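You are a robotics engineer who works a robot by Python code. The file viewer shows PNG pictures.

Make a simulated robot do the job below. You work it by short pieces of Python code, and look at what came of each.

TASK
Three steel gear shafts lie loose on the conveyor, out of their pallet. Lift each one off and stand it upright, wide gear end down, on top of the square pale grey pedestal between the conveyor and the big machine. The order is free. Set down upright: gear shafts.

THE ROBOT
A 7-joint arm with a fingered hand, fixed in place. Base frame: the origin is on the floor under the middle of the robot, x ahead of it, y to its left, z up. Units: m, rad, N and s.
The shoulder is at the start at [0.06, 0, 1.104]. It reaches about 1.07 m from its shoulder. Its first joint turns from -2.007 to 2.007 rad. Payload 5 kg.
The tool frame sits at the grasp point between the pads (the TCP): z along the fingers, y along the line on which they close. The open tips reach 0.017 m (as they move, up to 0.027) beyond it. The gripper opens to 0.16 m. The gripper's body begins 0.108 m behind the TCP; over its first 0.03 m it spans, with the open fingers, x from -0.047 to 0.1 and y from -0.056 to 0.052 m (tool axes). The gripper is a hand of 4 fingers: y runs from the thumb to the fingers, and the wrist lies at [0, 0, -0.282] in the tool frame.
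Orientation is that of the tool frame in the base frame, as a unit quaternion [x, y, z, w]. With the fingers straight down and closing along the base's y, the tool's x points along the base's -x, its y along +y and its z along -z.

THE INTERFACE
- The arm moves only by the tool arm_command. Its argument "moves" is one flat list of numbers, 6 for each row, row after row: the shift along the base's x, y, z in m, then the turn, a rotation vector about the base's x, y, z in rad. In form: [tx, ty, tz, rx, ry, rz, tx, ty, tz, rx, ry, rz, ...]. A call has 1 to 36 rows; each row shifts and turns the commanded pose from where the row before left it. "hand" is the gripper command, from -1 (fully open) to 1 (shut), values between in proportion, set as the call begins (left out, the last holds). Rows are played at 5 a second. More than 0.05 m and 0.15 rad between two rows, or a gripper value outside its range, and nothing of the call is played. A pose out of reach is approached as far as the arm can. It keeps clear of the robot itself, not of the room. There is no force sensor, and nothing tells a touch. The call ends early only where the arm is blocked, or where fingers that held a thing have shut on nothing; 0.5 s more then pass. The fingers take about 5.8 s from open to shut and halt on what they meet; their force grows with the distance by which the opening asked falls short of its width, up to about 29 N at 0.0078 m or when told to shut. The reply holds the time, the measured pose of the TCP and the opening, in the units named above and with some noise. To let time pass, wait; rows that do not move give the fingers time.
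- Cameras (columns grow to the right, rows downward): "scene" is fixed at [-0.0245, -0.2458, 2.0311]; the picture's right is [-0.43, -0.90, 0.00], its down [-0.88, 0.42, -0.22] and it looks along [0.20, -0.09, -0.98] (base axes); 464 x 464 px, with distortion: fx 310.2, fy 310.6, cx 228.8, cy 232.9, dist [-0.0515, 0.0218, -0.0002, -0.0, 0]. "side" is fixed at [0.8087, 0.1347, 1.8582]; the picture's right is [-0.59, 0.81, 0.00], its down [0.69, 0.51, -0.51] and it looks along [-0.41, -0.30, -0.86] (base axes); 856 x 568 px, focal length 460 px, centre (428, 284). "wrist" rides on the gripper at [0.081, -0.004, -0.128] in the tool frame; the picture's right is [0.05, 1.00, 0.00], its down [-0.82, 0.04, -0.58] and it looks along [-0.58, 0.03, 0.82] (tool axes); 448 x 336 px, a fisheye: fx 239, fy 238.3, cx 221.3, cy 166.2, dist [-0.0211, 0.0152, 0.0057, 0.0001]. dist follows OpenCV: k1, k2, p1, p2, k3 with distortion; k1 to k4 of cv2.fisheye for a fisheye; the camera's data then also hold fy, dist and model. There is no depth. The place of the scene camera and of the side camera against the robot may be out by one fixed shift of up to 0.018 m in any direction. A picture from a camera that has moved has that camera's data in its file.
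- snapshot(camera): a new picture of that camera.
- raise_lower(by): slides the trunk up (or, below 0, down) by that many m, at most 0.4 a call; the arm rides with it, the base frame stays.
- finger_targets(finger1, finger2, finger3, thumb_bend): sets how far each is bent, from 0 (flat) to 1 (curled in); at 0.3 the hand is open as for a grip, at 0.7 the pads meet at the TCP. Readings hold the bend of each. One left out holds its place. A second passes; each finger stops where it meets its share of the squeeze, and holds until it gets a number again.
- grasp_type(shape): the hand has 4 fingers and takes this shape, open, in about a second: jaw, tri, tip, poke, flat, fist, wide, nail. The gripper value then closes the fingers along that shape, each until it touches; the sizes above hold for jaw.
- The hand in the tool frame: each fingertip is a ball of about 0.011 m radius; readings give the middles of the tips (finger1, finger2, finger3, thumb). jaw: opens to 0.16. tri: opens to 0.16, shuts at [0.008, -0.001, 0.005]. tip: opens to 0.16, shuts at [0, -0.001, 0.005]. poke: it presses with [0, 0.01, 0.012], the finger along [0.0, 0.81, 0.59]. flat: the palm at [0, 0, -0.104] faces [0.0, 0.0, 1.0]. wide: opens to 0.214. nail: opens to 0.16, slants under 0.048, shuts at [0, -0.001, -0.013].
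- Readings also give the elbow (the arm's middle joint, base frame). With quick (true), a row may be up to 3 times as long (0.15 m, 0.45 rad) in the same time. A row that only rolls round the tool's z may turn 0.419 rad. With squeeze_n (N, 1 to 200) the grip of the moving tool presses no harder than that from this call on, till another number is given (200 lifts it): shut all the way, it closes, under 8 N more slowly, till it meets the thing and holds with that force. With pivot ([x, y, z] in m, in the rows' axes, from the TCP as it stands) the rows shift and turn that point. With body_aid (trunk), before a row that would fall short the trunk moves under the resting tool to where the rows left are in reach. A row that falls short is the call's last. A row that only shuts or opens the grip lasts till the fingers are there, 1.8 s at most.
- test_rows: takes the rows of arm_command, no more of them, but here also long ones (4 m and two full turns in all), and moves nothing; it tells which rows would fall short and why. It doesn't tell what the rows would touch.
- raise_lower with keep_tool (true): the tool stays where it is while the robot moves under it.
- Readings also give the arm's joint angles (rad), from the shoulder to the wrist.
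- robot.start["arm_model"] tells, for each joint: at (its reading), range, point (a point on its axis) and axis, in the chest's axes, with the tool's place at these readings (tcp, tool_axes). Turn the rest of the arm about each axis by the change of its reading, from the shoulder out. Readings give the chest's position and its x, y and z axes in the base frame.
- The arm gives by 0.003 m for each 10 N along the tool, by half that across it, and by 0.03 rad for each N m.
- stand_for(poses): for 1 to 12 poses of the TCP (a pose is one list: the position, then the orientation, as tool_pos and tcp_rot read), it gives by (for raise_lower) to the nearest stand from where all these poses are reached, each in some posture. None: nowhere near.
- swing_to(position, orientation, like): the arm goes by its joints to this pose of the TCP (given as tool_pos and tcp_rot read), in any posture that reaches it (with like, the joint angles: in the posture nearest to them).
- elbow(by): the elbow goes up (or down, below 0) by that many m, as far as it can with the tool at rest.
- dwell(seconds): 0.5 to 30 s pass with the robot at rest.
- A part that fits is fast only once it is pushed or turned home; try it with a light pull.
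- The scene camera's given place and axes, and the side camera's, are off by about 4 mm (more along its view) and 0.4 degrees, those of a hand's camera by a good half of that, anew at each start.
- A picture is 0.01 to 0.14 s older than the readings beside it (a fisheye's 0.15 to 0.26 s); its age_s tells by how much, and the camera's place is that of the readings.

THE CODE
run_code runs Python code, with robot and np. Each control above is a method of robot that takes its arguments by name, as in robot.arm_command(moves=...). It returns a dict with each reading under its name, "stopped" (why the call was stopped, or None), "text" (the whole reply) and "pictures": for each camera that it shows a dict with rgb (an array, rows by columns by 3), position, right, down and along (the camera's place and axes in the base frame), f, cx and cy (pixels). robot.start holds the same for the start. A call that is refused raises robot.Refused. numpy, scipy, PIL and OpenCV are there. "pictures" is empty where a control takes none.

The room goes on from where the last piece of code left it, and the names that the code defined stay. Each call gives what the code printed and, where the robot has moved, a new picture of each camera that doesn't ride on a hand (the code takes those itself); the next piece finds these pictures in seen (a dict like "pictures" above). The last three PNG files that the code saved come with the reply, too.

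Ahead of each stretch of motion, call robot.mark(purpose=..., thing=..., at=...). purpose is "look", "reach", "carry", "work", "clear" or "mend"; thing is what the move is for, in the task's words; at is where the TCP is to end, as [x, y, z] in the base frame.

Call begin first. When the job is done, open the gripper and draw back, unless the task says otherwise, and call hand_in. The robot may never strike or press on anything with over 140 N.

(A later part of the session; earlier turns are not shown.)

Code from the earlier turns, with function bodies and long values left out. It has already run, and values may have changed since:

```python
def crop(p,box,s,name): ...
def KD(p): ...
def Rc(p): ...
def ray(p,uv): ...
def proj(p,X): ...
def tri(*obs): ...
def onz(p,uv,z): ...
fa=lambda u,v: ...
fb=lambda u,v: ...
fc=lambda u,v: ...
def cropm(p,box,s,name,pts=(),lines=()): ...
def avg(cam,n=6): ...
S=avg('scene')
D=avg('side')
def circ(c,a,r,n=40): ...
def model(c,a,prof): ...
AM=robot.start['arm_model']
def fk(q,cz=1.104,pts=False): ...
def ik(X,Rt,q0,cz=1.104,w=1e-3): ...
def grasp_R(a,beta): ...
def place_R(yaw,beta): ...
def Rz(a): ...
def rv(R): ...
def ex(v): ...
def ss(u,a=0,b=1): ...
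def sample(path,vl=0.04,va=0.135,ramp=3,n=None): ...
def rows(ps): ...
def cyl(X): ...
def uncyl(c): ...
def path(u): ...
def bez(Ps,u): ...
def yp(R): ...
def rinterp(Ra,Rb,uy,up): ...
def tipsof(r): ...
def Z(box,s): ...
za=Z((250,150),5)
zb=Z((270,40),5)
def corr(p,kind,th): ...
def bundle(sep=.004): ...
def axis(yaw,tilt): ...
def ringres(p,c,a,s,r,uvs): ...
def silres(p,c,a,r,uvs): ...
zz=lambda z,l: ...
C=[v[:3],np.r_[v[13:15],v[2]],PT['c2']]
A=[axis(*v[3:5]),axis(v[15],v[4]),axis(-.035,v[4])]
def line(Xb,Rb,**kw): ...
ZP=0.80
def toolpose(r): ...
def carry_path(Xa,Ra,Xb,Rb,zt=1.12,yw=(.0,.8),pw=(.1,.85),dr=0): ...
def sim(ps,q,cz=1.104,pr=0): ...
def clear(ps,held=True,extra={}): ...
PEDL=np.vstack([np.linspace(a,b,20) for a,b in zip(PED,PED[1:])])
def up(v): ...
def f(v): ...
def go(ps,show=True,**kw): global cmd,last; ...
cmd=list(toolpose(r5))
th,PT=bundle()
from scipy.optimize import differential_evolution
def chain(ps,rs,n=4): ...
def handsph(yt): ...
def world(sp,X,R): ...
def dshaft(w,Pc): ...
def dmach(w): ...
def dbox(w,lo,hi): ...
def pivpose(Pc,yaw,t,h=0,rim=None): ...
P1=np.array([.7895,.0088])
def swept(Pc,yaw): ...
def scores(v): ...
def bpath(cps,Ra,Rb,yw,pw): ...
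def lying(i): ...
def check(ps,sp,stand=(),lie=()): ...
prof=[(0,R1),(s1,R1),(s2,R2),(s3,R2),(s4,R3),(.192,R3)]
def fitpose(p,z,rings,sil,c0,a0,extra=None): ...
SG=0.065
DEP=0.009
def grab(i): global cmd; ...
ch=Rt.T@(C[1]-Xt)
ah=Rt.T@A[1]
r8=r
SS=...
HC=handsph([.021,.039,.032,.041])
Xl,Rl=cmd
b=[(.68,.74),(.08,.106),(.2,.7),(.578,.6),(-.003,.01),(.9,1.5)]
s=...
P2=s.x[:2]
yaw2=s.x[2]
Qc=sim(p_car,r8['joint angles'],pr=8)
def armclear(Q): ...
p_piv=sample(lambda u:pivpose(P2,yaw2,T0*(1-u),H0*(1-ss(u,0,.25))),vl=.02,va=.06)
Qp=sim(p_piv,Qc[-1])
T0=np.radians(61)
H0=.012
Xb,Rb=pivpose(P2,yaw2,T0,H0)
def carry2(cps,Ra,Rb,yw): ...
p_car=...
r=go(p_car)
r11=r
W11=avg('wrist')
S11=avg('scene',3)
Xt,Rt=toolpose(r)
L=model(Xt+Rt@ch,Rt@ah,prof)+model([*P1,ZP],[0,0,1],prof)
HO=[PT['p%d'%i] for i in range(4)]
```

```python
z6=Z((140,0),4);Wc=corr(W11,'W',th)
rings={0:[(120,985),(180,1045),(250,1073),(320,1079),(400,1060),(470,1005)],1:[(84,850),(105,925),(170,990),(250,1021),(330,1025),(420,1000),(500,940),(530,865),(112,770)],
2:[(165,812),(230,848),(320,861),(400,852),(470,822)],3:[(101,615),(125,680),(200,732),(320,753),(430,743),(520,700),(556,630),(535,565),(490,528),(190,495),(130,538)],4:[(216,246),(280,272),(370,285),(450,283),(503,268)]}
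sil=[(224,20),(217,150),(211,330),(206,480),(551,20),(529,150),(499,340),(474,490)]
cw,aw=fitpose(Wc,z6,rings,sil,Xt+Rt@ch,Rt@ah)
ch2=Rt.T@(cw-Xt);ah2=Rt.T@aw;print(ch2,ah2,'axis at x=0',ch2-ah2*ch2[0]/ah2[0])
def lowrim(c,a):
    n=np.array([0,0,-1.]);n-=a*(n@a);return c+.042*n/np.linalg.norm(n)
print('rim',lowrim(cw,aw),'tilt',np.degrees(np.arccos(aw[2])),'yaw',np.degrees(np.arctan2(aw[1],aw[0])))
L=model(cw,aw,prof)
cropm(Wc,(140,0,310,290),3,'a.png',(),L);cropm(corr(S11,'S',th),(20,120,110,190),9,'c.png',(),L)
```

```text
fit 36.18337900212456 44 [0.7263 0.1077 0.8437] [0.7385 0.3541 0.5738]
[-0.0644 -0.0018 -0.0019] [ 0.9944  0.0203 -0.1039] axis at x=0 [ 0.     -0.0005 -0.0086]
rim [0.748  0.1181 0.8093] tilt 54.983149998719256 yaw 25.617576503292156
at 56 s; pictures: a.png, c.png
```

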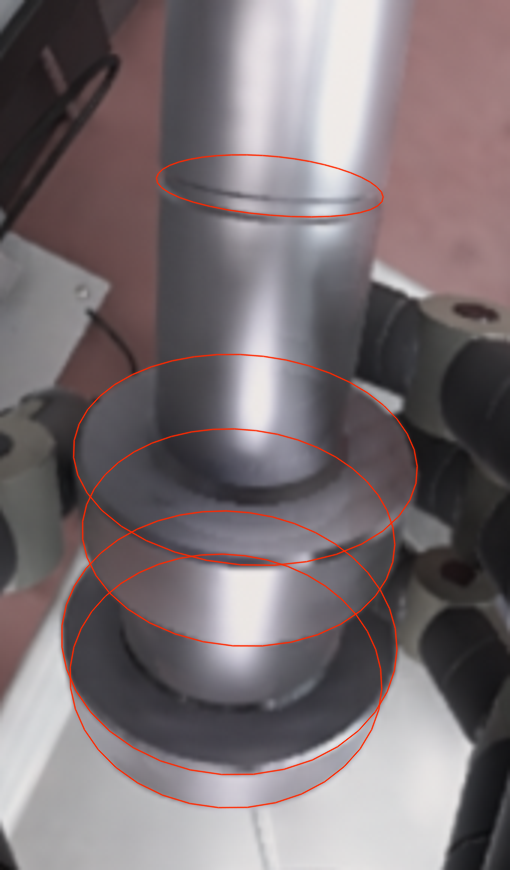

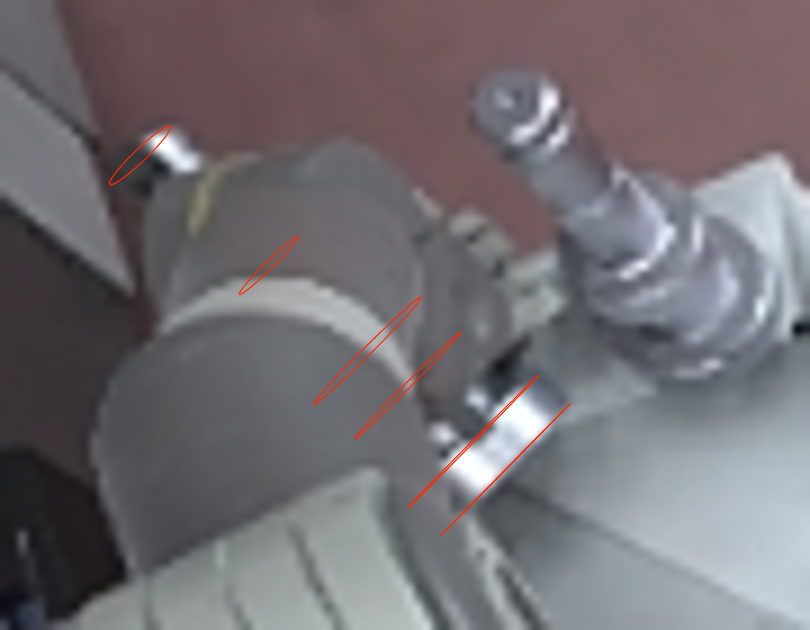

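```python
def pivot_path(ch,ah,Pc,yaw,t1,frac=.4,h1=0.0):
    X0,R0=cmd;c=X0+R0@ch;a=R0@ah;t0=np.arccos(a[2]);rim0=lowrim(c,a)
    y=np.array([0,1.,0]);y-=ah*(y@ah);y/=np.linalg.norm(y);F=np.c_[ah,y,np.cross(ah,y)]   # shaft frame in the tool
    rim=ch+.042*F[:,2];rim0=X0+R0@rim;Rs0=R0@F;Rs1=place_R(yaw,t1)
    pv=np.r_[rim0[:2] if Pc is None else Pc+.042*np.array([np.cos(yaw),np.sin(yaw)]),ZP+h1]
    def path(u):
        R=rinterp(Rs0,Rs1,ss(u,0,frac),u)@F.T;return rim0+(pv-rim0)*ss(u,0,frac)-R@rim,R
    return path
pA=sample(pivot_path(ch2,ah2,P2,yaw2,np.radians(22)),vl=.02,va=.055,ramp=2)
Q=sim(pA,r11['joint angles']);check(pA,HC,[P1]);t=robot.test_rows(moves=rows(pA))['text'];print(t);assert t.startswith('every')
r=go(pA);r12=r
W12=avg('wrist');S12=avg('scene',3);D12=avg('side',3)
Xt,Rt=toolpose(r);L=model(Xt+Rt@ch2,Rt@ah2,prof)
cropm(corr(W12,'W',th),(140,0,310,290),4,'a.png',(),L);cropm(corr(D12,'D',th),(340,440,520,568),6,'b.png',HO,L)
```

```text
n 12 max dq [0.1  0.05 0.11 0.06 0.05 0.11 0.03] min|q6| 0.02 minq4 1.61 err 0.0
{'conv': (0.478, 12), 'palA': (0.49, 12), 'palB': (0.917, 12), 'ped': (0.032, 12), 'mach': (0.02, 1), 'stand0': (0.015, 7)}
every row is in reach
fingertips at the last pose, as now bent (base frame): [[0.763, 0.103, 0.895], [0.76, 0.079, 0.869], [0.745, 0.079, 0.842], [0.721, 0.149, 0.869]]
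time: 58.6
tool_pos: [0.7424, 0.1067, 0.8827]
tcp_rot: [0.828, 0.21, 0.509, -0.107]
grip_width: 0.0168
shape: jaw
bend: [0.76, 0.7, 0.66, 0.66]
fingertips: [[0.0306, -0.0039, 0.0011], [0.0003, 0.0134, 0.0019], [-0.0296, 0.0184, 0.0056], [0.0009, -0.0111, -0.0026]]
joint angles: [0.805, 1.059, 0.946, 2.07, 0.026, -0.599, 0.815]
elbow: [0.325, -0.2298, 1.2758]
joints allow a turn about the tool's z of: [2.793, -6.283]
trunk travel left (down, up): [-0.714, 0.276]
chest position: [0.001, -0.0001, 1.1044]
chest axes: [[1.0, -0.0003, -0.0006], [0.0003, 1.0, 0.0], [0.0006, 0.0, 1.0]]
err [ 0.0075 -0.0042  0.0109] [-0.0108 -0.0178  0.0009]
at 59 s; pictures: scene, side, a.png, b.png
```

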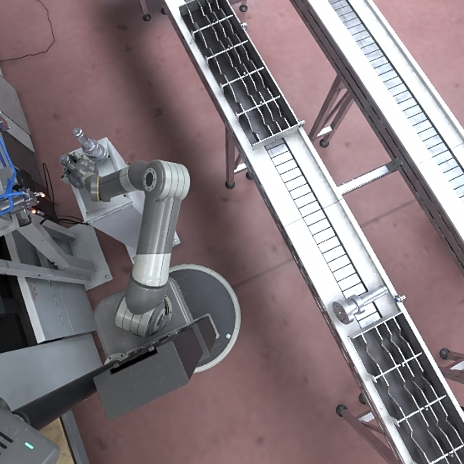

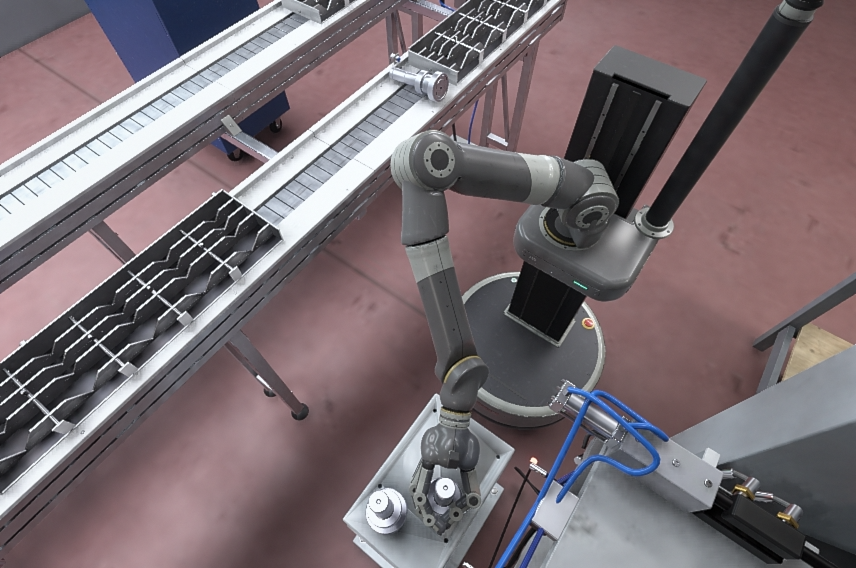

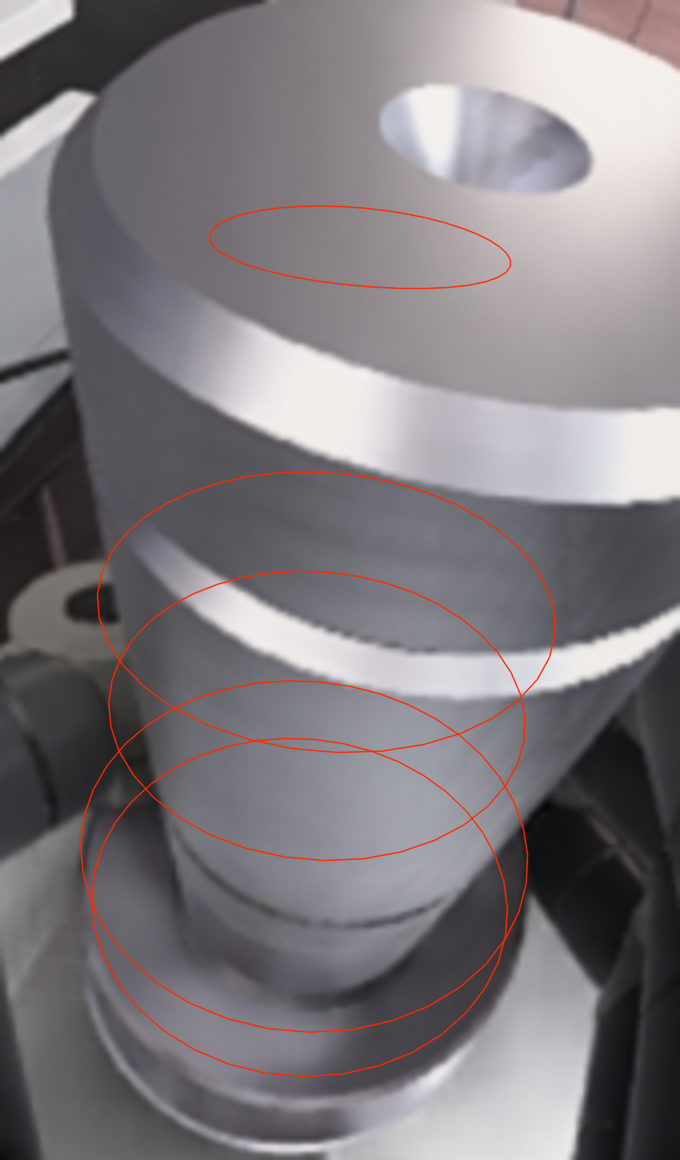

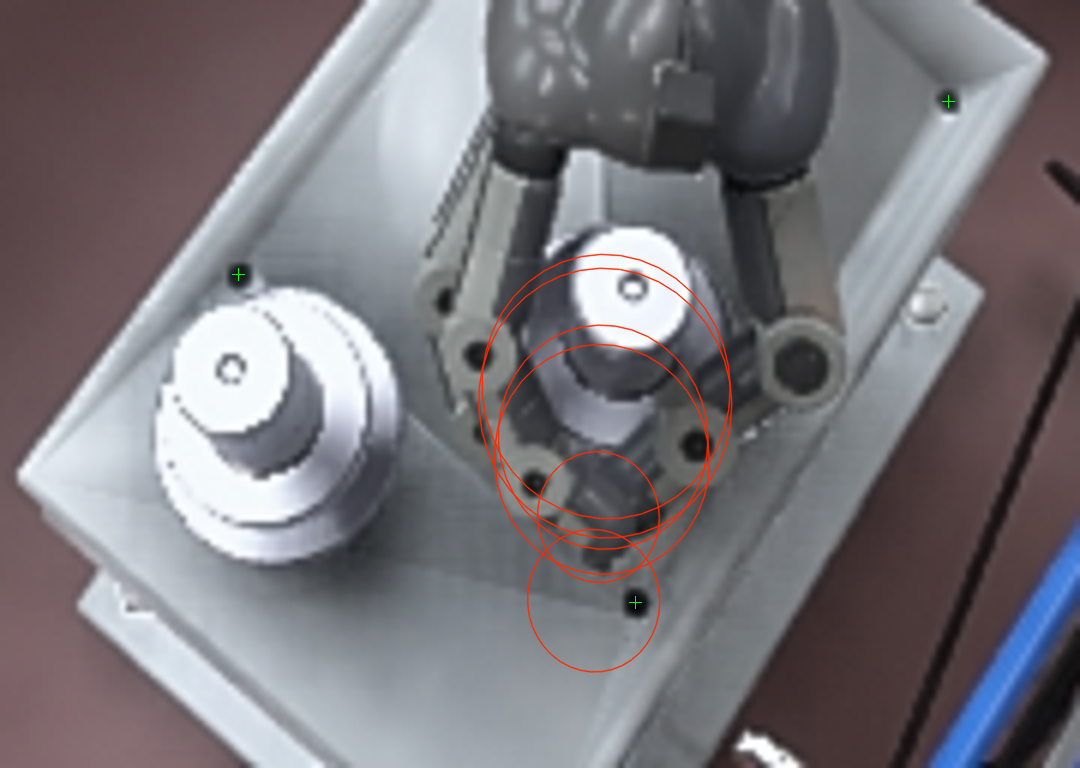

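```python
W13=avg('wrist',3);D13=avg('side',3);Wc=corr(W13,'W',th);Dc=corr(D13,'D',th)
print(W12['position'],W13['position'],Xt+Rt@[.081,-.004,-.128])
print(tri((Wc,z6(485,139)),(Dc,Z((340,440),6)(632,287))))
rings={0:[],1:[(88,1010),(130,1085),(200,1135),(290,1153),(380,1132),(445,1082)],3:[(84,870),(100,970),(170,1060),(290,1103),(400,1085),(480,1020),(524,910)],4:[(175,835),(230,895),(330,925),(440,903)]}
del rings[0]
sil=[(50,210),(80,420),(130,660),(165,800),(675,640),(600,735),(500,850)]
top=tri((Wc,z6(485,139)),(Dc,Z((340,440),6)(632,287)))[0]
cw,aw=fitpose(Wc,z6,rings,sil,np.r_[P2,ZP],np.array([0,0,1.]),lambda c,a:(c+a*.193-top)/.001)
print(Rt.T@(cw-Xt),Rt.T@aw)
L=model(cw,aw,prof)
cropm(Wc,(0,0,448,336),2.5,'a.png',(),L);cropm(Dc,(340,440,520,568),6,'b.png',HO,L)
```

```text
[0.6699 0.0804 1.0137] [0.6699 0.0804 1.0137] [0.6704 0.0796 1.0132]
(array([0.704 , 0.089 , 0.9939]), [array([-2. , -0.5]), array([-0.2, -0.1])])
fit 7.127966221319088 27 [0.703  0.0884 0.8006] [0.0046 0.0005 1.    ]
[-0.0928 -0.0047 -0.0009] [ 0.8896  0.0382 -0.4552]
at 59 s; pictures: a.png, b.png
```

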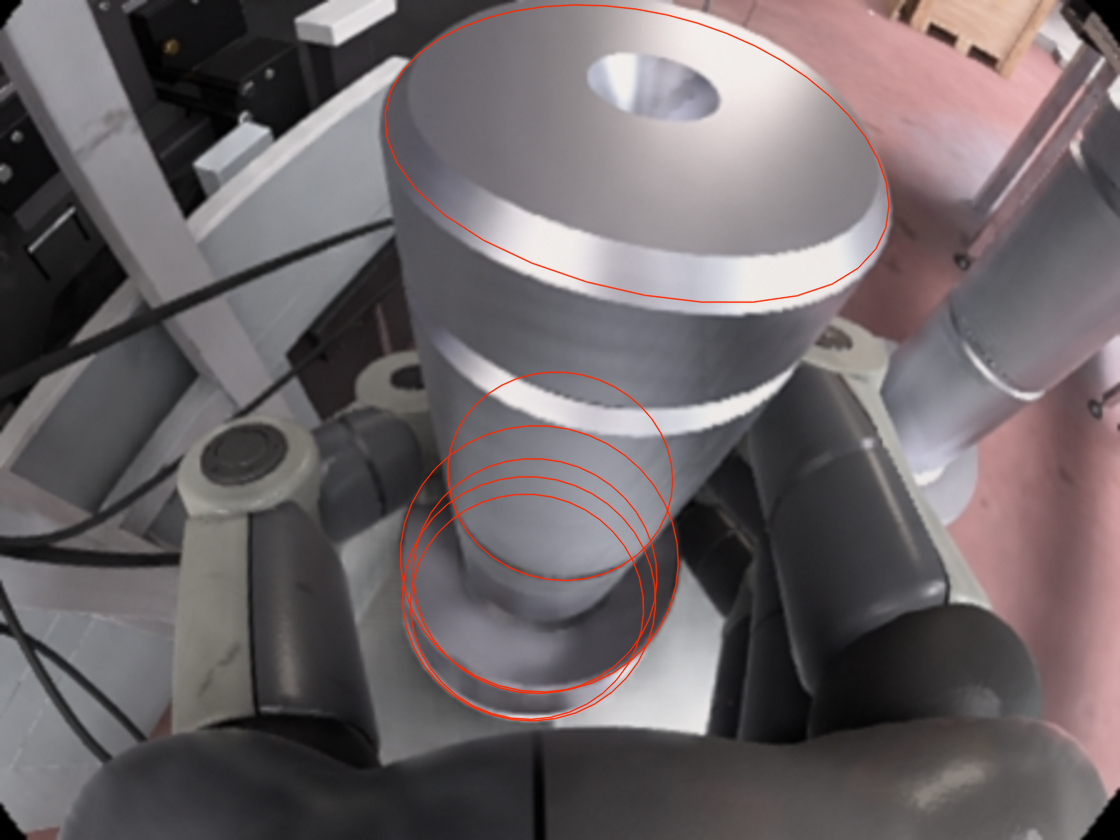

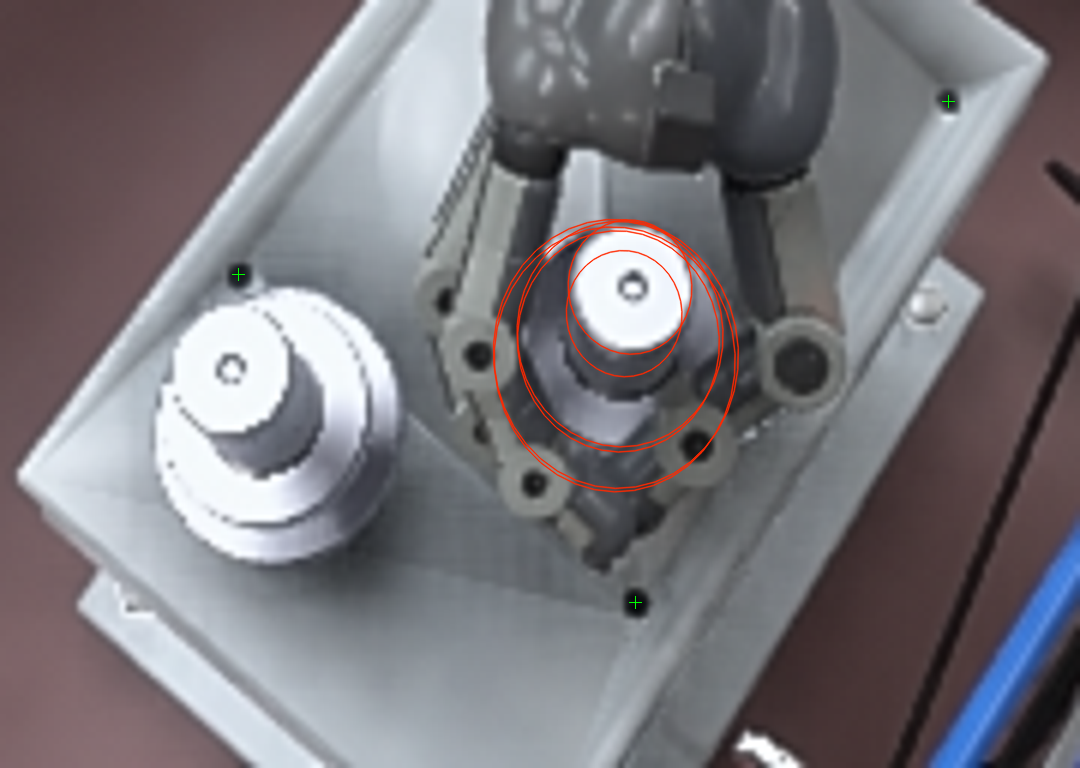

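```python
P2s=cw[:2].copy()
Xm,Rm=toolpose(r12);Xc,Rcm=cmd
HM=handsph([.043,.043,.043,.045])
Xe=Xm+[-.001,.002,.05]
ps=[(Xc,Rcm),(Xc+(Xm-Xc)*.7,ex(.7*rv(Rm@Rcm.T))@Rcm),(Xm,Rm)]+[(Xm+(Xe-Xm)*ss(u),Rm) for u in np.linspace(0,1,9)[1:]]
check(ps[2:],HM,[P1,P2s])
robot.mark(purpose='clear',thing='second gear shaft',at=[float(x) for x in Xe])
r=go(ps,hand=0.2);r14=r
W14=avg('wrist',3);D14=avg('side',3)
L=model([*P2s,ZP],[0,0,1],prof)+model([*P1,ZP],[0,0,1],prof)
cropm(corr(W14,'W',th),(0,0,448,336),2,'a.png',(),L);cropm(corr(D14,'D',th),(340,420,520,568),5,'b.png',HO,L)
```

```text
{'conv': (0.476, 0), 'palA': (0.487, 0), 'palB': (0.919, 0), 'ped': (0.044, 0), 'mach': (0.038, 8), 'stand0': (0.01, 0), 'stand1': (0.011, 3)}
time: 61.8
tool_pos: [0.7438, 0.1087, 0.9327]
tcp_rot: [0.829, 0.208, 0.509, -0.107]
grip_width: 0.0638
shape: jaw
bend: [0.54, 0.54, 0.54, 0.54]
fingertips: [[0.0303, 0.0435, 0.0056], [-0.0002, 0.0421, 0.0054], [-0.0307, 0.0427, 0.0064], [0.0006, -0.0453, 0.0031]]
joint angles: [0.824, 0.944, 0.997, 2.086, 0.075, -0.525, 0.827]
elbow: [0.3054, -0.2167, 1.3135]
joints allow a turn about the tool's z of: [3.316, -6.283]
trunk travel left (down, up): [-0.714, 0.276]
chest position: [0.0005, 0.0, 1.1041]
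chest axes: [[1.0, 0.0, -0.0002], [0.0, 1.0, -0.0001], [0.0002, 0.0001, 1.0]]
err [ 0.0024  0.     -0.    ] [ 0.0018  0.0014 -0.0037]
at 62 s; pictures: scene, side, a.png, b.png
```

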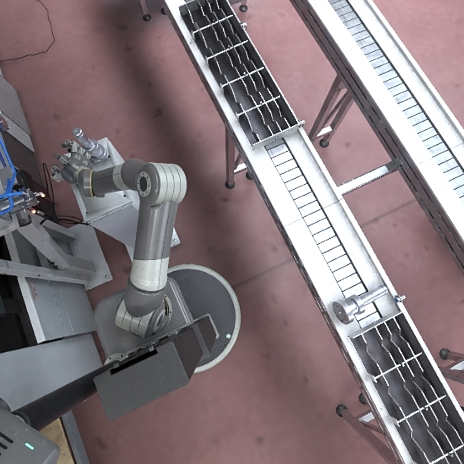

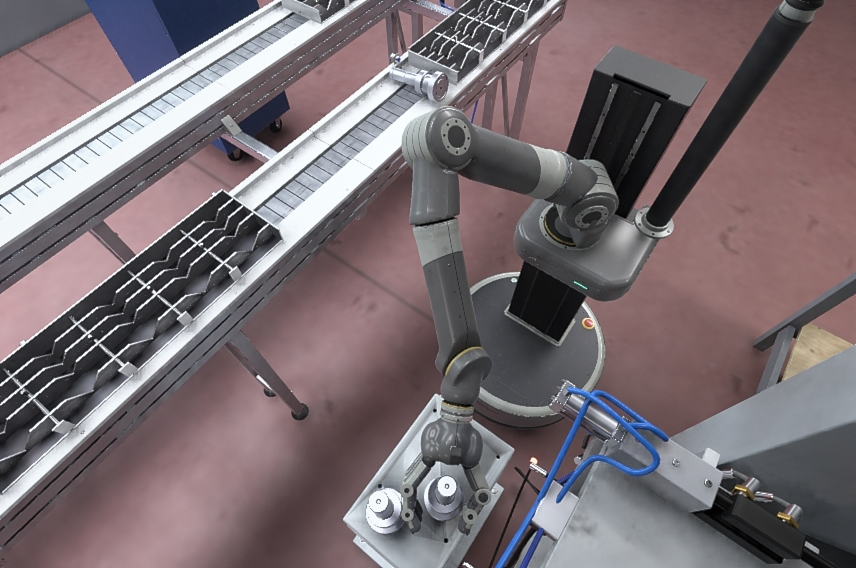

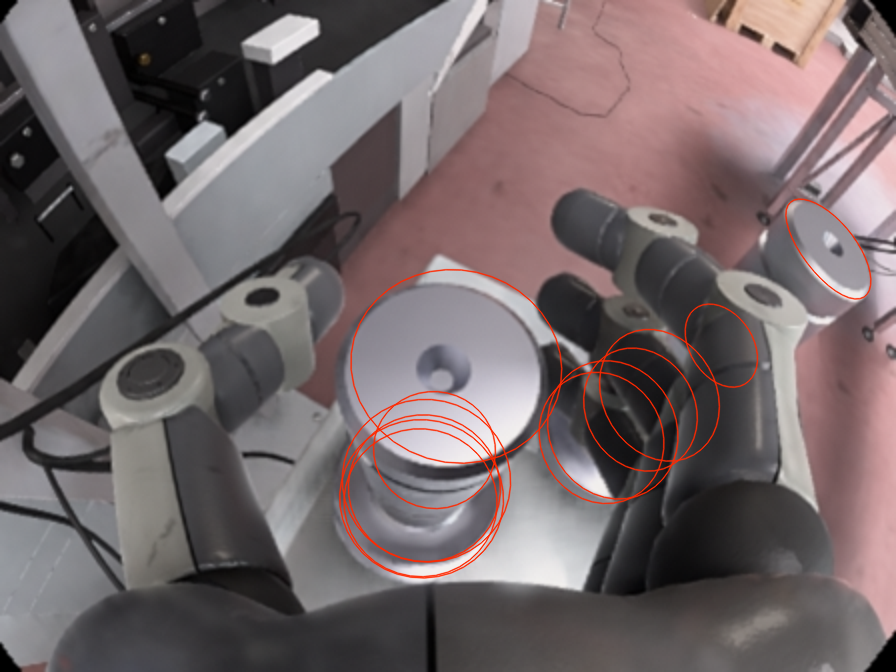

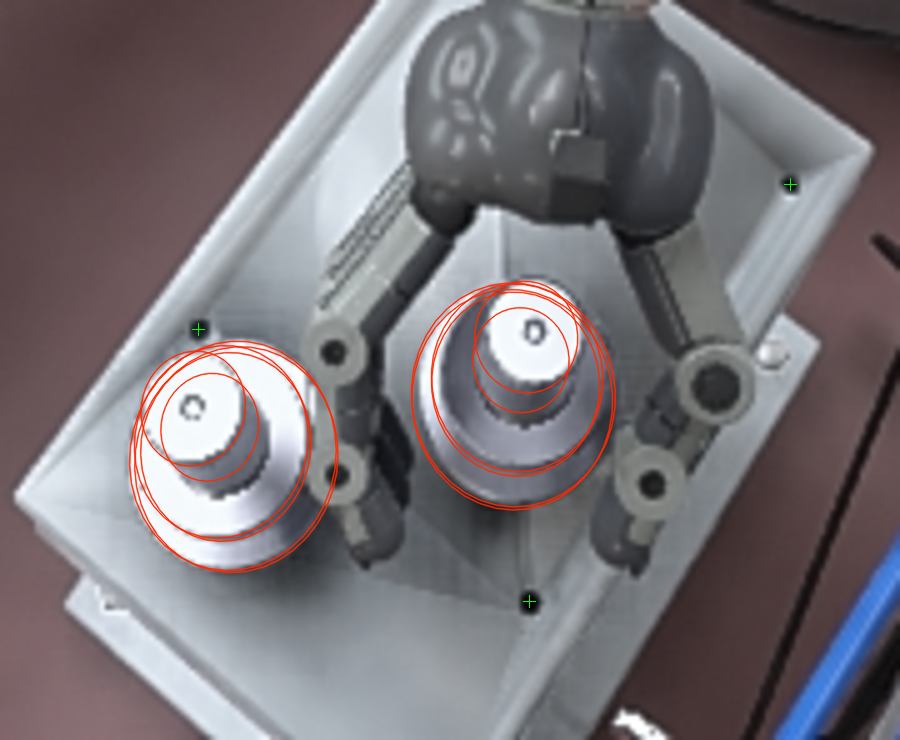

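```python
top=tri((corr(W14,'W',th),Z((0,0),2)(443,369)),(corr(D14,'D',th),Z((340,420),5)(534,331)));print(top);P2s=top[0][:2]
C[2]=np.array([-.2160,-.5725,.9633]);A[2]=axis(-.035,.145)
Rg=grasp_R(A[2],0);Xg=C[2]+A[2]*SG+Rg@[0,0,DEP];Xp=Xg+[0.004,0,.075]
X0,R0=cmd;d2=np.array([np.cos(yaw2),np.sin(yaw2),0])
HN=handsph([.05,.05,.05,.053])
for yw,pw in [((.2,.95),(.05,.7)),((.15,.9),(.05,.9)),((.3,1),(.03,.55))]:
    p_ret=sample(bpath([X0,X0-d2*.16+[0,0,.11],[.52,-.12,1.07],[.4,-.55,1.08],[0,-.62,1.08],Xp+[.03,0,.05],Xp],R0,Rg,yw,pw),vl=.048,va=.13)
    Q=sim(p_ret,r14['joint angles'],pr=6);check(p_ret,HM,[P1,P2s],[2]);armclear(Q)
    print(robot.test_rows(moves=rows(p_ret))['text'])
def swept3(Pc,yaw):
    return np.vstack([world(np.vstack([HC,SS]),*pivpose(Pc,yaw,np.radians(t),h)) for t,h in((61,.012),(48,0),(35,0),(20,0),(5,0))]+[world(HM,*pivpose(Pc,yaw,np.radians(28),h)) for h in (.01,.05)])
def sc3(v):
    b=swept3(v[:2],v[2]);p=v[:2]
    return np.array([dshaft(b,P1),dshaft(b,P2s),dmach(b),min(p[0]-.5255,p[1]+.056,.160-p[1])-.042+.005])
for b in ([(.57,.66),(-.005,.11),(.7,1.7)],[(.57,.66),(-.005,.11),(-1.2,.3)]):
    s=differential_evolution(lambda v:-sc3(v).min()-.02*np.minimum(sc3(v),.04).sum(),b,seed=1,maxiter=40,popsize=12,polish=False);print(s.x,np.degrees(s.x[2]),sc3(s.x))
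```

```text
(array([0.7   , 0.0897, 0.9917]), [array([-0.2, -0. ]), array([-0., -0.])])
0 [0.7301 0.1027 0.9413] [ 0.87  0.91  1.02  2.13  0.07 -0.52  0.83] [ 0.291 -0.222  1.324] [ 0.505 -0.007  1.071]
6 [ 0.5665 -0.0763  1.0327] [ 1.83  0.67  1.59  2.35 -0.2   0.21  0.71] [ 0.036 -0.241  1.408] [ 0.374 -0.168  1.217]
12 [ 0.4025 -0.2991  1.0633] [ 1.95  1.49  2.12  2.13 -1.91  1.97  1.09] [-0.053 -0.369  1.154] [ 0.298 -0.306  1.325]
18 [ 0.2035 -0.4812  1.0719] [ 1.95  1.37  1.97  1.54 -2.65  2.86  0.49] [-0.047 -0.363  1.195] [ 0.28  -0.517  1.355]
24 [-0.0414 -0.6028  1.0644] [ 1.95  0.65  0.42  1.19 -0.86  1.8   0.72] [-0.024 -0.25   1.39 ] [-0.029 -0.642  1.343]
29 [-0.2142 -0.6355  1.02  ] [ 1.95  0.94 -0.01  0.74 -0.68  1.95  0.58] [-0.066 -0.311  1.301] [-0.216 -0.676  1.299]
n 30 max dq [0.19 0.68 1.   0.31 1.65 1.19 0.39] min|q6| 0.03 minq4 0.74 err 0.0795
{'conv': (0.054, 30), 'palA': (0.145, 16), 'palB': (0.033, 30), 'ped': (0.094, 0), 'mach': (0.038, 0), 'stand0': (0.02, 0), 'stand1': (0.012, 2), 'lie2': (0.017, 30)}
arm to machine 0.088 0
every row is in reach
fingertips at the last pose, as now bent (base frame): [[-0.257, -0.663, 1.01], [-0.255, -0.633, 1.014], [-0.255, -0.603, 1.017], [-0.168, -0.636, 1.016]]
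0 [0.73   0.1027 0.9414] [ 0.87  0.91  1.02  2.13  0.07 -0.52  0.83] [ 0.291 -0.222  1.324] [ 0.505 -0.007  1.071]
6 [ 0.5663 -0.0766  1.0328] [ 1.86  0.71  1.59  2.42 -0.18  0.04  0.76] [ 0.026 -0.253  1.397] [ 0.354 -0.163  1.197]
12 [ 0.402  -0.2997  1.0633] [ 1.95  1.79  2.27  2.32 -2.21  2.04  1.26] [-0.055 -0.367  1.044] [ 0.24  -0.281  1.293]
18 [ 0.2023 -0.4821  1.0719] [ 1.95  1.6   2.24  1.74 -2.86  2.85  0.77] [-0.056 -0.371  1.116] [ 0.237 -0.47   1.361]
24 [-0.0411 -0.6027  1.0645] [ 1.95  0.57  0.35  1.29 -0.69  1.63  0.89] [-0.017 -0.228  1.409] [-0.038 -0.618  1.346]
29 [-0.2142 -0.6355  1.02  ] [ 1.95  0.94 -0.01  0.74 -0.68  1.95  0.58] [-0.066 -0.311  1.301] [-0.216 -0.676  1.299]
n 30 max dq [0.19 0.73 1.25 0.63 2.   1.35 0.94] min|q6| 0.04 minq4 0.74 err 0.1205
{'conv': (0.054, 30), 'palA': (0.154, 16), 'palB': (0.033, 30), 'ped': (0.094, 0), 'mach': (0.038, 0), 'stand0': (0.02, 0), 'stand1': (0.012, 2), 'lie2': (0.017, 30)}
arm to machine 0.088 0
every row is in reach
fingertips at the last pose, as now bent (base frame): [[-0.257, -0.662, 1.01], [-0.255, -0.633, 1.014], [-0.255, -0.603, 1.017], [-0.168, -0.636, 1.016]]
0 [0.73   0.1026 0.9414] [ 0.87  0.91  1.02  2.13  0.07 -0.52  0.83] [ 0.291 -0.222  1.324] [ 0.505 -0.007  1.071]
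6 [ 0.566  -0.0771  1.0329] [ 1.76  0.49  1.55  2.25 -0.17  0.42  0.68] [ 0.064 -0.187  1.445] [ 0.407 -0.155  1.252]
12 [ 0.4012 -0.3006  1.0634] [ 1.92  0.27  1.31  1.95 -0.58  1.28  0.35] [ 0.058 -0.119  1.474] [ 0.38  -0.307  1.344]
18 [ 0.1944 -0.4875  1.072 ] [ 1.95  0.42  0.92  1.67 -0.92  1.6   0.41] [ 0.023 -0.178  1.448] [ 0.234 -0.497  1.351]
24 [-0.0313 -0.5996  1.0652] [ 1.95  0.62  0.45  1.24 -0.88  1.76  0.52] [-0.019 -0.243  1.398] [-0.009 -0.634  1.344]
30 [-0.2142 -0.6355  1.02  ] [ 1.95  0.94 -0.01  0.74 -0.68  1.95  0.58] [-0.066 -0.311  1.301] [-0.216 -0.676  1.299]
n 31 max dq [0.18 0.09 0.12 0.11 0.1  0.23 0.1 ] min|q6| 0.03 minq4 0.74 err 0.0
{'conv': (0.054, 31), 'palA': (0.14, 16), 'palB': (0.033, 31), 'ped': (0.094, 0), 'mach': (0.038, 0), 'stand0': (0.02, 0), 'stand1': (0.012, 2), 'lie2': (0.017, 31)}
arm to machine 0.088 0
every row is in reach
fingertips at the last pose, as now bent (base frame): [[-0.256, -0.663, 1.009], [-0.254, -0.633, 1.014], [-0.254, -0.603, 1.017], [-0.167, -0.636, 1.016]]
[ 0.5785 -0.0029  1.2615] 72.27847777261881 [0.0946 0.016  0.0199 0.016 ]
[ 0.5885  0.007  -0.4826] -27.65299432644064 [0.0569 0.026  0.0263 0.026 ]
at 62 s; pictures: scene, side
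```

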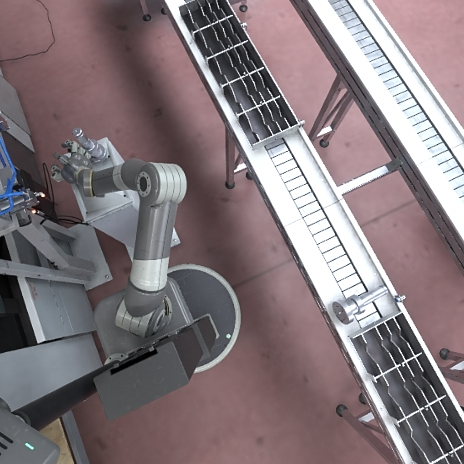

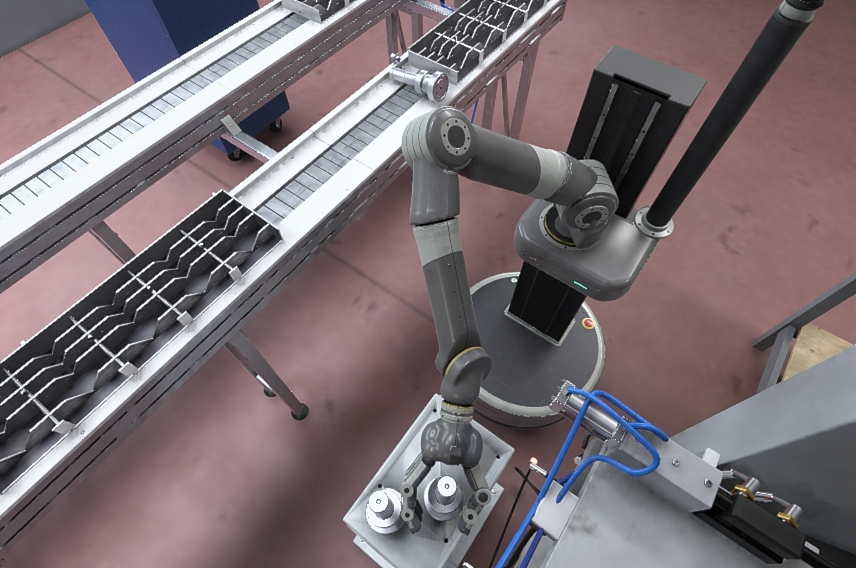

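```python
import time,itertools
AXS=[np.array(a)/np.linalg.norm(a) for a in AM['axis']];PTS=[np.array(p) for p in AM['point']]
def rod(a,t):
    K=np.array([[0,-a[2],a[1]],[a[2],0,-a[0]],[-a[1],a[0],0]]);return np.eye(3)+np.sin(t)*K+(1-np.cos(t))*K@K
def fkj(q,cz=1.104):
    R=np.eye(3);t=np.array([0,0,cz]);ps=[];ax=[]
    for i in range(7):
        ps.append(R@PTS[i]+t);ax.append(R@AXS[i]);Ri=rod(AXS[i],q[i]-AM['at'][i]);t=t+R@(PTS[i]-Ri@PTS[i]);R=R@Ri
    X=R@np.array(AM['tcp'])+t;ax=np.array(ax)
    return X,R@np.array(AM['tool_axes']).T,np.vstack([np.cross(ax,X-np.array(ps)).T,ax.T])
def qsim(ps,q):
    q=np.array(q,float);Q=[q]
    for X,R in ps[1:]:
        for k in range(3):
            x,r_,J=fkj(q);q=q+J.T@np.linalg.solve(J@J.T+1e-6*np.eye(6),np.r_[X-x,rv(R@r_.T)])
        Q.append(q)
    return np.array(Q)
res=[]
for back,c2,yw,pw in itertools.product((.13,.16),([.56,-.1,1.1],[.62,-.12,1.12]),((.03,.4),(.03,.6),(.05,.8),(.1,.6)),((.02,.3),(.02,.4),(.03,.55))):
    path=bpath([X0,X0-d2*back+[0,0,.16],c2,[.4,-.55,1.08],[0,-.62,1.08],Xp+[.03,0,.05],Xp],R0,Rg,yw,pw)
    Q=qsim([path(u) for u in np.linspace(0,1,40)],r14['joint angles'])
    res.append((np.abs(np.diff(Q,axis=0)).sum().round(2),Q[:,0].max().round(2),back,c2,yw,pw,Q[-1].round(2)))
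for x in sorted(res,key=lambda x:x[0])[:14]: print(x)
```

```text
(np.float64(10.39), np.float64(1.98), 0.13, [0.56, -0.1, 1.1], (0.05, 0.8), (0.02, 0.4), array([ 1.98,  0.94,  0.06,  0.74, -0.74,  1.95,  0.6 ]))
(np.float64(10.45), np.float64(1.95), 0.13, [0.62, -0.12, 1.12], (0.05, 0.8), (0.02, 0.4), array([ 1.95,  0.94, -0.01,  0.74, -0.68,  1.95,  0.58]))
(np.float64(10.55), np.float64(1.99), 0.16, [0.62, -0.12, 1.12], (0.05, 0.8), (0.02, 0.4), array([ 1.99,  0.94,  0.07,  0.74, -0.74,  1.96,  0.6 ]))
(np.float64(10.57), np.float64(2.02), 0.16, [0.56, -0.1, 1.1], (0.05, 0.8), (0.02, 0.4), array([ 2.02,  0.94,  0.16,  0.74, -0.81,  1.96,  0.63]))
(np.float64(11.15), np.float64(1.89), 0.16, [0.56, -0.1, 1.1], (0.05, 0.8), (0.02, 0.3), array([ 1.89,  0.94, -0.18,  0.74, -0.55,  1.95,  0.53]))
(np.float64(11.27), np.float64(1.86), 0.13, [0.56, -0.1, 1.1], (0.05, 0.8), (0.02, 0.3), array([ 1.86,  0.95, -0.25,  0.74, -0.5 ,  1.96,  0.51]))
(np.float64(11.3), np.float64(1.88), 0.16, [0.62, -0.12, 1.12], (0.05, 0.8), (0.02, 0.3), array([ 1.88,  0.94, -0.2 ,  0.74, -0.53,  1.96,  0.52]))
(np.float64(11.39), np.float64(1.99), 0.13, [0.56, -0.1, 1.1], (0.1, 0.6), (0.02, 0.4), array([ 1.99,  0.94,  0.09,  0.74, -0.75,  1.96,  0.61]))
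(np.float64(11.42), np.float64(1.86), 0.13, [0.62, -0.12, 1.12], (0.05, 0.8), (0.02, 0.3), array([ 1.86,  0.95, -0.27,  0.74, -0.48,  1.96,  0.5 ]))
(np.float64(11.48), np.float64(1.96), 0.13, [0.62, -0.12, 1.12], (0.1, 0.6), (0.02, 0.4), array([ 1.96,  0.94,  0.01,  0.74, -0.7 ,  1.95,  0.59]))
(np.float64(11.6), np.float64(2.02), 0.16, [0.56, -0.1, 1.1], (0.1, 0.6), (0.02, 0.4), array([ 2.02,  0.94,  0.18,  0.74, -0.83,  1.96,  0.63]))
(np.float64(11.61), np.float64(1.99), 0.16, [0.62, -0.12, 1.12], (0.1, 0.6), (0.02, 0.4), array([ 1.99,  0.94,  0.09,  0.74, -0.76,  1.96,  0.61]))
(np.float64(12.03), np.float64(1.91), 0.16, [0.56, -0.1, 1.1], (0.1, 0.6), (0.02, 0.3), array([ 1.91,  0.94, -0.13,  0.74, -0.59,  1.95,  0.54]))
(np.float64(12.06), np.float64(1.88), 0.13, [0.56, -0.1, 1.1], (0.1, 0.6), (0.02, 0.3), array([ 1.88,  0.94, -0.2 ,  0.74, -0.54,  1.95,  0.52]))
at 62 s; pictures: none, as the robot has not moved
```

```python
p_ret=sample(bpath([X0,X0-d2*.17+[0,0,.17],[.56,-.1,1.08],[.4,-.55,1.08],[0,-.62,1.08],Xp+[.03,0,.04],Xp],R0,Rg,(.1,.9),(.025,.32)),vl=.048,va=.13)
Q=sim(p_ret,r14['joint angles'],pr=4);check(p_ret,HN,[P1,P2s],[2]);armclear(Q)
print([round(float(dshaft(world(HM,*p),P2s)),3) for p in p_ret[:10]]);print([round(float(dshaft(world(HN,*p),P1)),3) for p in p_ret[:10]])
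print(robot.test_rows(moves=rows(p_ret))['text'])
Xl=Xg+[0.003,.002,.05];Qg=sim([None,(Xg,Rg),(Xl,Rg)],Q[-1])
for P3,yaw3,pre in [(np.array([.579,-.002]),np.radians(72),[-.04,-.1,.05]),(np.array([.588,.007]),np.radians(-27),[-.03,-.1,.05])]:
    Xb,Rb=pivpose(P3,yaw3,T0,H0);print('----',Xb)
    p_car=sample(carry2([Xl,Xl+[.03,.02,.09],[.2,-.6,1.08],[.52,-.3,1.02],Xb+pre,Xb],Rg,Rb,(.06,.9)),vl=.038,va=.11,ramp=5)
    Qc=sim(p_car,Qg[-1],pr=8);check(p_car,np.vstack([HC,SS]),[P1,P2s]);armclear(Qc)
    p_piv=sample(lambda u:pivpose(P3,yaw3,T0*(1-u),H0*(1-ss(u,0,.25))),vl=.02,va=.06)
    Qp=sim(p_piv,Qc[-1],pr=5);check(p_piv,np.vstack([HC,SS]),[P1,P2s]);armclear(Qp)
```

```text
0 [0.7315 0.1035 0.9437] [ 0.87  0.91  1.02  2.13  0.07 -0.52  0.83] [ 0.291 -0.22   1.326] [ 0.507 -0.007  1.073]
4 [0.6452 0.0292 1.0238] [1.17 0.41 1.19 2.17 0.03 0.19 0.83] [ 0.158 -0.139  1.454] [ 0.472 -0.054  1.23 ]
8 [ 0.5901 -0.0483  1.0526] [ 0.97  0.27  0.94  1.89 -0.42  1.    0.94] [ 0.157 -0.086  1.471] [ 0.525 -0.072  1.326]
12 [ 0.5083 -0.1713  1.0707] [ 0.94  0.33  0.74  1.71 -0.75  1.58  0.87] [ 0.173 -0.109  1.46 ] [ 0.548 -0.167  1.349]
16 [ 0.391  -0.3186  1.077 ] [ 1.22  0.24  0.58  1.77 -0.65  1.56  0.81] [ 0.123 -0.11   1.472] [ 0.43  -0.33   1.356]
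20 [ 0.2526 -0.4466  1.0762] [ 1.45  0.3   0.39  1.68 -0.64  1.59  0.8 ] [ 0.093 -0.145  1.464] [ 0.284 -0.473  1.355]
24 [ 0.0937 -0.5475  1.0705] [ 1.64  0.45  0.22  1.45 -0.64  1.67  0.8 ] [ 0.054 -0.203  1.436] [ 0.111 -0.584  1.349]
28 [-0.0818 -0.6142  1.057 ] [ 1.83  0.69  0.09  1.09 -0.66  1.82  0.76] [-0.007 -0.269  1.377] [-0.079 -0.655  1.336]
32 [-0.2142 -0.6355  1.02  ] [ 1.95  0.94 -0.01  0.74 -0.68  1.95  0.58] [-0.066 -0.311  1.301] [-0.216 -0.676  1.299]
n 33 max dq [0.12 0.16 0.08 0.13 0.14 0.25 0.07] min|q6| 0.05 minq4 0.74 err 0.0
{'conv': (0.054, 33), 'palA': (0.148, 19), 'palB': (0.028, 33), 'ped': (0.094, 0), 'mach': (0.035, 0), 'stand0': (0.015, 0), 'stand1': (0.018, 0), 'lie2': (0.021, 33)}
arm to machine 0.088 0
[0.017, 0.018, 0.014, 0.012, 0.03, 0.052, 0.074, 0.095, 0.117, 0.14]
[0.015, 0.017, 0.027, 0.047, 0.066, 0.083, 0.1, 0.118, 0.138, 0.161]
every row is in reach
fingertips at the last pose, as now bent (base frame): [[-0.257, -0.662, 1.009], [-0.255, -0.633, 1.014], [-0.255, -0.603, 1.017], [-0.168, -0.636, 1.016]]
n 2 max dq [0.01 0.04 0.01 0.12 0.11 0.22 0.1 ] min|q6| 1.73 minq4 0.74 err 0.0
---- [0.6045 0.0765 0.8726]
0 [-0.2121 -0.6319  1.0017] [ 1.94  0.92 -0.03  0.82 -0.61  1.86  0.62] [-0.062 -0.308  1.308] [-0.213 -0.672  1.281]
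8 [ 0.0229 -0.5623  1.0548] [ 1.8   0.35  0.18  1.63 -0.4   1.3   0.7 ] [ 0.029 -0.168  1.453] [ 0.014 -0.545  1.336]
16 [ 0.2591 -0.4277  1.0351] [ 1.59  0.18  0.46  1.94 -0.35  1.18  0.36] [ 0.076 -0.103  1.479] [ 0.24  -0.423  1.316]
24 [ 0.4466 -0.2425  0.9867] [ 1.29  0.25  0.75  2.04 -0.4   1.04  0.17] [ 0.121 -0.112  1.471] [ 0.427 -0.257  1.267]
32 [0.5816 0.0104 0.9016] [ 0.95  0.69  0.93  1.97 -0.36  0.76  0.08] [ 0.239 -0.196  1.389] [ 0.545 -0.103  1.157]
36 [0.6045 0.0765 0.8726] [ 0.81  0.78  0.9   1.94 -0.33  0.63  0.18] [ 0.282 -0.19   1.361] [ 0.562 -0.053  1.119]
n 37 max dq [0.05 0.1  0.04 0.15 0.05 0.12 0.06] min|q6| 0.63 minq4 0.81 err 0.0
{'conv': (0.022, 0), 'palA': (0.098, 16), 'palB': (0.024, 0), 'ped': (0.013, 37), 'mach': (0.02, 37), 'stand0': (0.094, 37), 'stand1': (0.015, 37)}
arm to machine 0.14 37
0 [0.6041 0.0753 0.8732] [ 0.84  0.8   0.92  1.95 -0.33  0.62  0.16] [ 0.279 -0.197  1.358] [ 0.56  -0.059  1.117]
5 [0.5985 0.058  0.8699] [ 1.11  1.05  1.07  1.97 -0.28  0.6  -0.07] [ 0.245 -0.293  1.281] [ 0.536 -0.134  1.066]
10 [0.5919 0.0377 0.873 ] [ 1.3   1.35  1.16  1.94 -0.29  0.71 -0.32] [ 0.196 -0.358  1.174] [ 0.514 -0.201  1.001]
15 [0.5853 0.0175 0.8699] [ 1.42  1.63  1.18  1.84 -0.3   0.91 -0.57] [ 0.155 -0.375  1.064] [ 0.5   -0.246  0.92 ]
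19 [0.5816 0.0061 0.865 ] [ 1.45  1.79  1.18  1.75 -0.31  1.07 -0.72] [ 0.141 -0.367  1.005] [ 0.495 -0.262  0.865]
n 20 max dq [0.06 0.06 0.04 0.03 0.01 0.05 0.05] min|q6| 0.59 minq4 1.75 err 0.0
{'conv': (0.213, 20), 'palA': (0.23, 20), 'palB': (0.781, 20), 'ped': (-0.002, 20), 'mach': (0.02, 0), 'stand0': (0.094, 0), 'stand1': (0.015, 0)}
arm to machine 0.14 0
---- [ 0.6615 -0.0305  0.8726]
0 [-0.2122 -0.632   1.0015] [ 1.94  0.92 -0.03  0.82 -0.61  1.86  0.62] [-0.062 -0.308  1.307] [-0.214 -0.672  1.28 ]
8 [ 0.0178 -0.5674  1.0547] [ 1.74  0.36  0.12  1.61 -0.39  1.3   1.  ] [ 0.035 -0.171  1.452] [ 0.015 -0.548  1.336]
16 [ 0.2807 -0.4364  1.0332] [ 1.42  0.19  0.35  1.91 -0.39  1.15  1.26] [ 0.09  -0.108  1.476] [ 0.271 -0.42   1.314]
24 [ 0.5066 -0.2565  0.9751] [ 0.98  0.33  0.55  1.94 -0.51  0.95  1.68] [ 0.164 -0.118  1.46 ] [ 0.48  -0.236  1.255]
32 [ 0.655  -0.0493  0.8822] [ 0.11  0.49  0.16  2.04 -1.18  0.39  2.94] [ 0.276 -0.018  1.427] [0.536 0.012 1.13 ]
34 [ 0.6615 -0.0305  0.8726] [-0.01  0.52  0.06  2.02 -1.17  0.37  3.  ] [0.286 0.005 1.421] [0.54  0.032 1.119]
n 35 max dq [0.17 0.1  0.11 0.15 0.14 0.12 0.24] min|q6| 0.37 minq4 0.81 err 0.0
{'conv': (0.022, 0), 'palA': (0.059, 18), 'palB': (0.024, 0), 'ped': (0.013, 35), 'mach': (0.063, 35), 'stand0': (0.055, 35), 'stand1': (0.026, 35)}
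arm to machine 0.055 35
0 [ 0.6604 -0.0299  0.8732] [-0.17  0.52 -0.12  2.04 -1.08  0.29  3.  ] [0.282 0.034 1.421] [0.535 0.034 1.117]
5 [ 0.6442 -0.0216  0.8699] [-1.06  0.88 -1.02  2.24 -0.33 -0.29  3.  ] [0.241 0.255 1.335] [0.464 0.07  1.066]
10 [ 0.6252 -0.012   0.873 ] [-1.34  1.26 -1.12  2.36  0.25 -0.51  3.  ] [0.179 0.356 1.206] [0.402 0.102 1.001]
15 [ 0.6063 -0.0023  0.8699] [-1.6   1.7  -1.06  2.35  0.74 -0.44  3.  ] [0.084 0.382 1.037] [0.359 0.124 0.92 ]
19 [0.5956 0.0031 0.865 ] [-1.84  2.07 -1.03  2.29  0.96 -0.15  2.97] [0.003 0.327 0.902] [0.345 0.131 0.865]
n 20 max dq [0.26 0.12 0.28 0.05 0.18 0.15 0.01] min|q6| 0.01 minq4 2.02 err 0.0
{'conv': (0.441, 0), 'palA': (0.456, 0), 'palB': (0.875, 20), 'ped': (-0.002, 20), 'mach': (0.024, 7), 'stand0': (0.055, 0), 'stand1': (0.026, 0)}
arm to machine -0.08 8
at 62 s; pictures: scene, side
```

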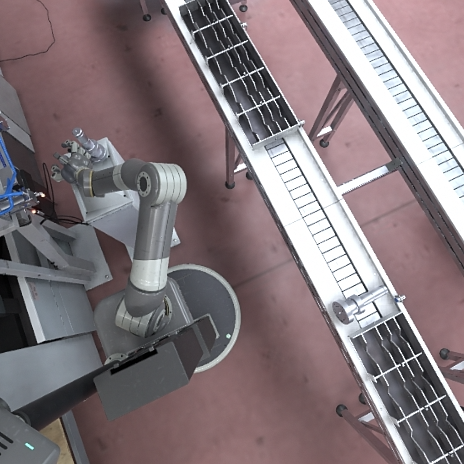

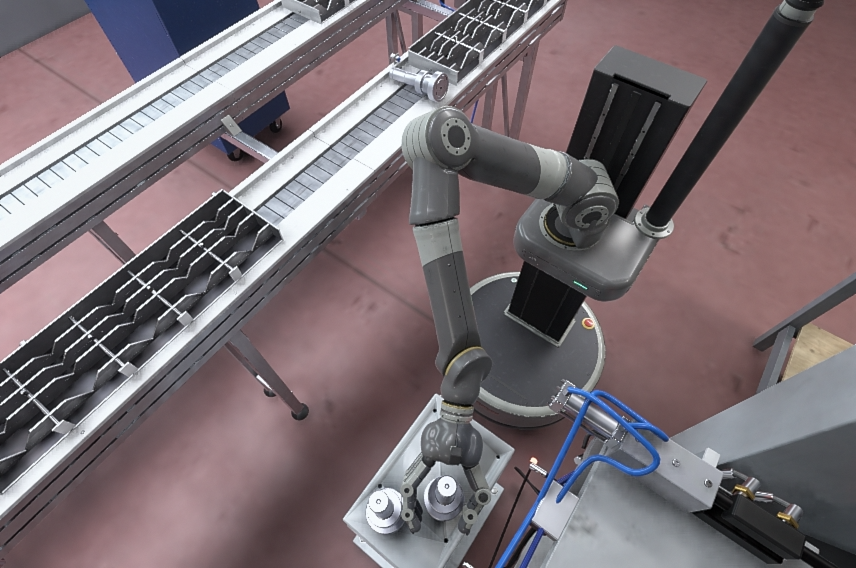

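```python
P3=np.array([.579,-.002]);yaw3=np.radians(72)
p_ret=sample(bpath([X0,X0-d2*.16+[0,0,.19],[.58,-.1,1.09],[.4,-.55,1.08],[0,-.62,1.08],Xp+[.03,0,.04],Xp],R0,Rg,(.055,.8),(.025,.29)),vl=.048,va=.125)
Q=sim(p_ret,r14['joint angles']);print(Q[-1]);check(p_ret,HN,[P1,P2s],[2]);armclear(Q)
dd=[round(float(dshaft(world(HM,*p),P2s)),3) for p in p_ret[:10]];print(dd)
t=robot.test_rows(moves=rows(p_ret))['text'];print(t)
assert min(dd)>.009 and t.startswith('every') and len(p_ret)<=37
robot.mark(purpose='reach',thing='third gear shaft',at=[float(x) for x in Xg])
r=go(p_ret,hand=-0.02);r15=r
W15=avg('wrist',2);W15=avg('wrist');D15=avg('side',3);S15=avg('scene',3)
Wc=corr(W15,'W',th)
pal=[tri((corr(S,'S',th),za(*a)),(corr(D,'D',th),zb(*b)))[0] for a,b in [((500,935),(941,158)),((760,808),(695,52))]];print(pal)
cropm(Wc,(0,0,448,336),2.5,'b.png',(),[np.linspace(*pal,20)]);cropm(Wc,(140,0,310,230),5,'a.png',(),model(C[2],A[2],prof))
```

```text
n 34 max dq [0.1  0.18 0.1  0.13 0.14 0.23 0.09] min|q6| 0.04 minq4 0.74 err 0.0
[ 1.9332  0.9375 -0.0654  0.7409 -0.6359  1.9518  0.5645]
{'conv': (0.054, 34), 'palA': (0.158, 20), 'palB': (0.028, 34), 'ped': (0.094, 0), 'mach': (0.035, 0), 'stand0': (0.015, 0), 'stand1': (0.016, 3), 'lie2': (0.021, 34)}
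arm to machine 0.088 0
[0.017, 0.019, 0.014, 0.009, 0.024, 0.041, 0.058, 0.074, 0.091, 0.109]
every row is in reach
fingertips at the last pose, as now bent (base frame): [[-0.257, -0.662, 1.01], [-0.255, -0.633, 1.014], [-0.255, -0.603, 1.017], [-0.168, -0.636, 1.016]]
Traceback (most recent call last):
  File "code42", line 7, in <module>
    assert min(dd)>.009 and t.startswith('every') and len(p_ret)<=37
           ^^^^^^^^^^^^^^^^^^^^^^^^^^^^^^^^^^^^^^^^^^^^^^^^^^^^^^^^^
AssertionError
at 62 s; pictures: scene, side
```

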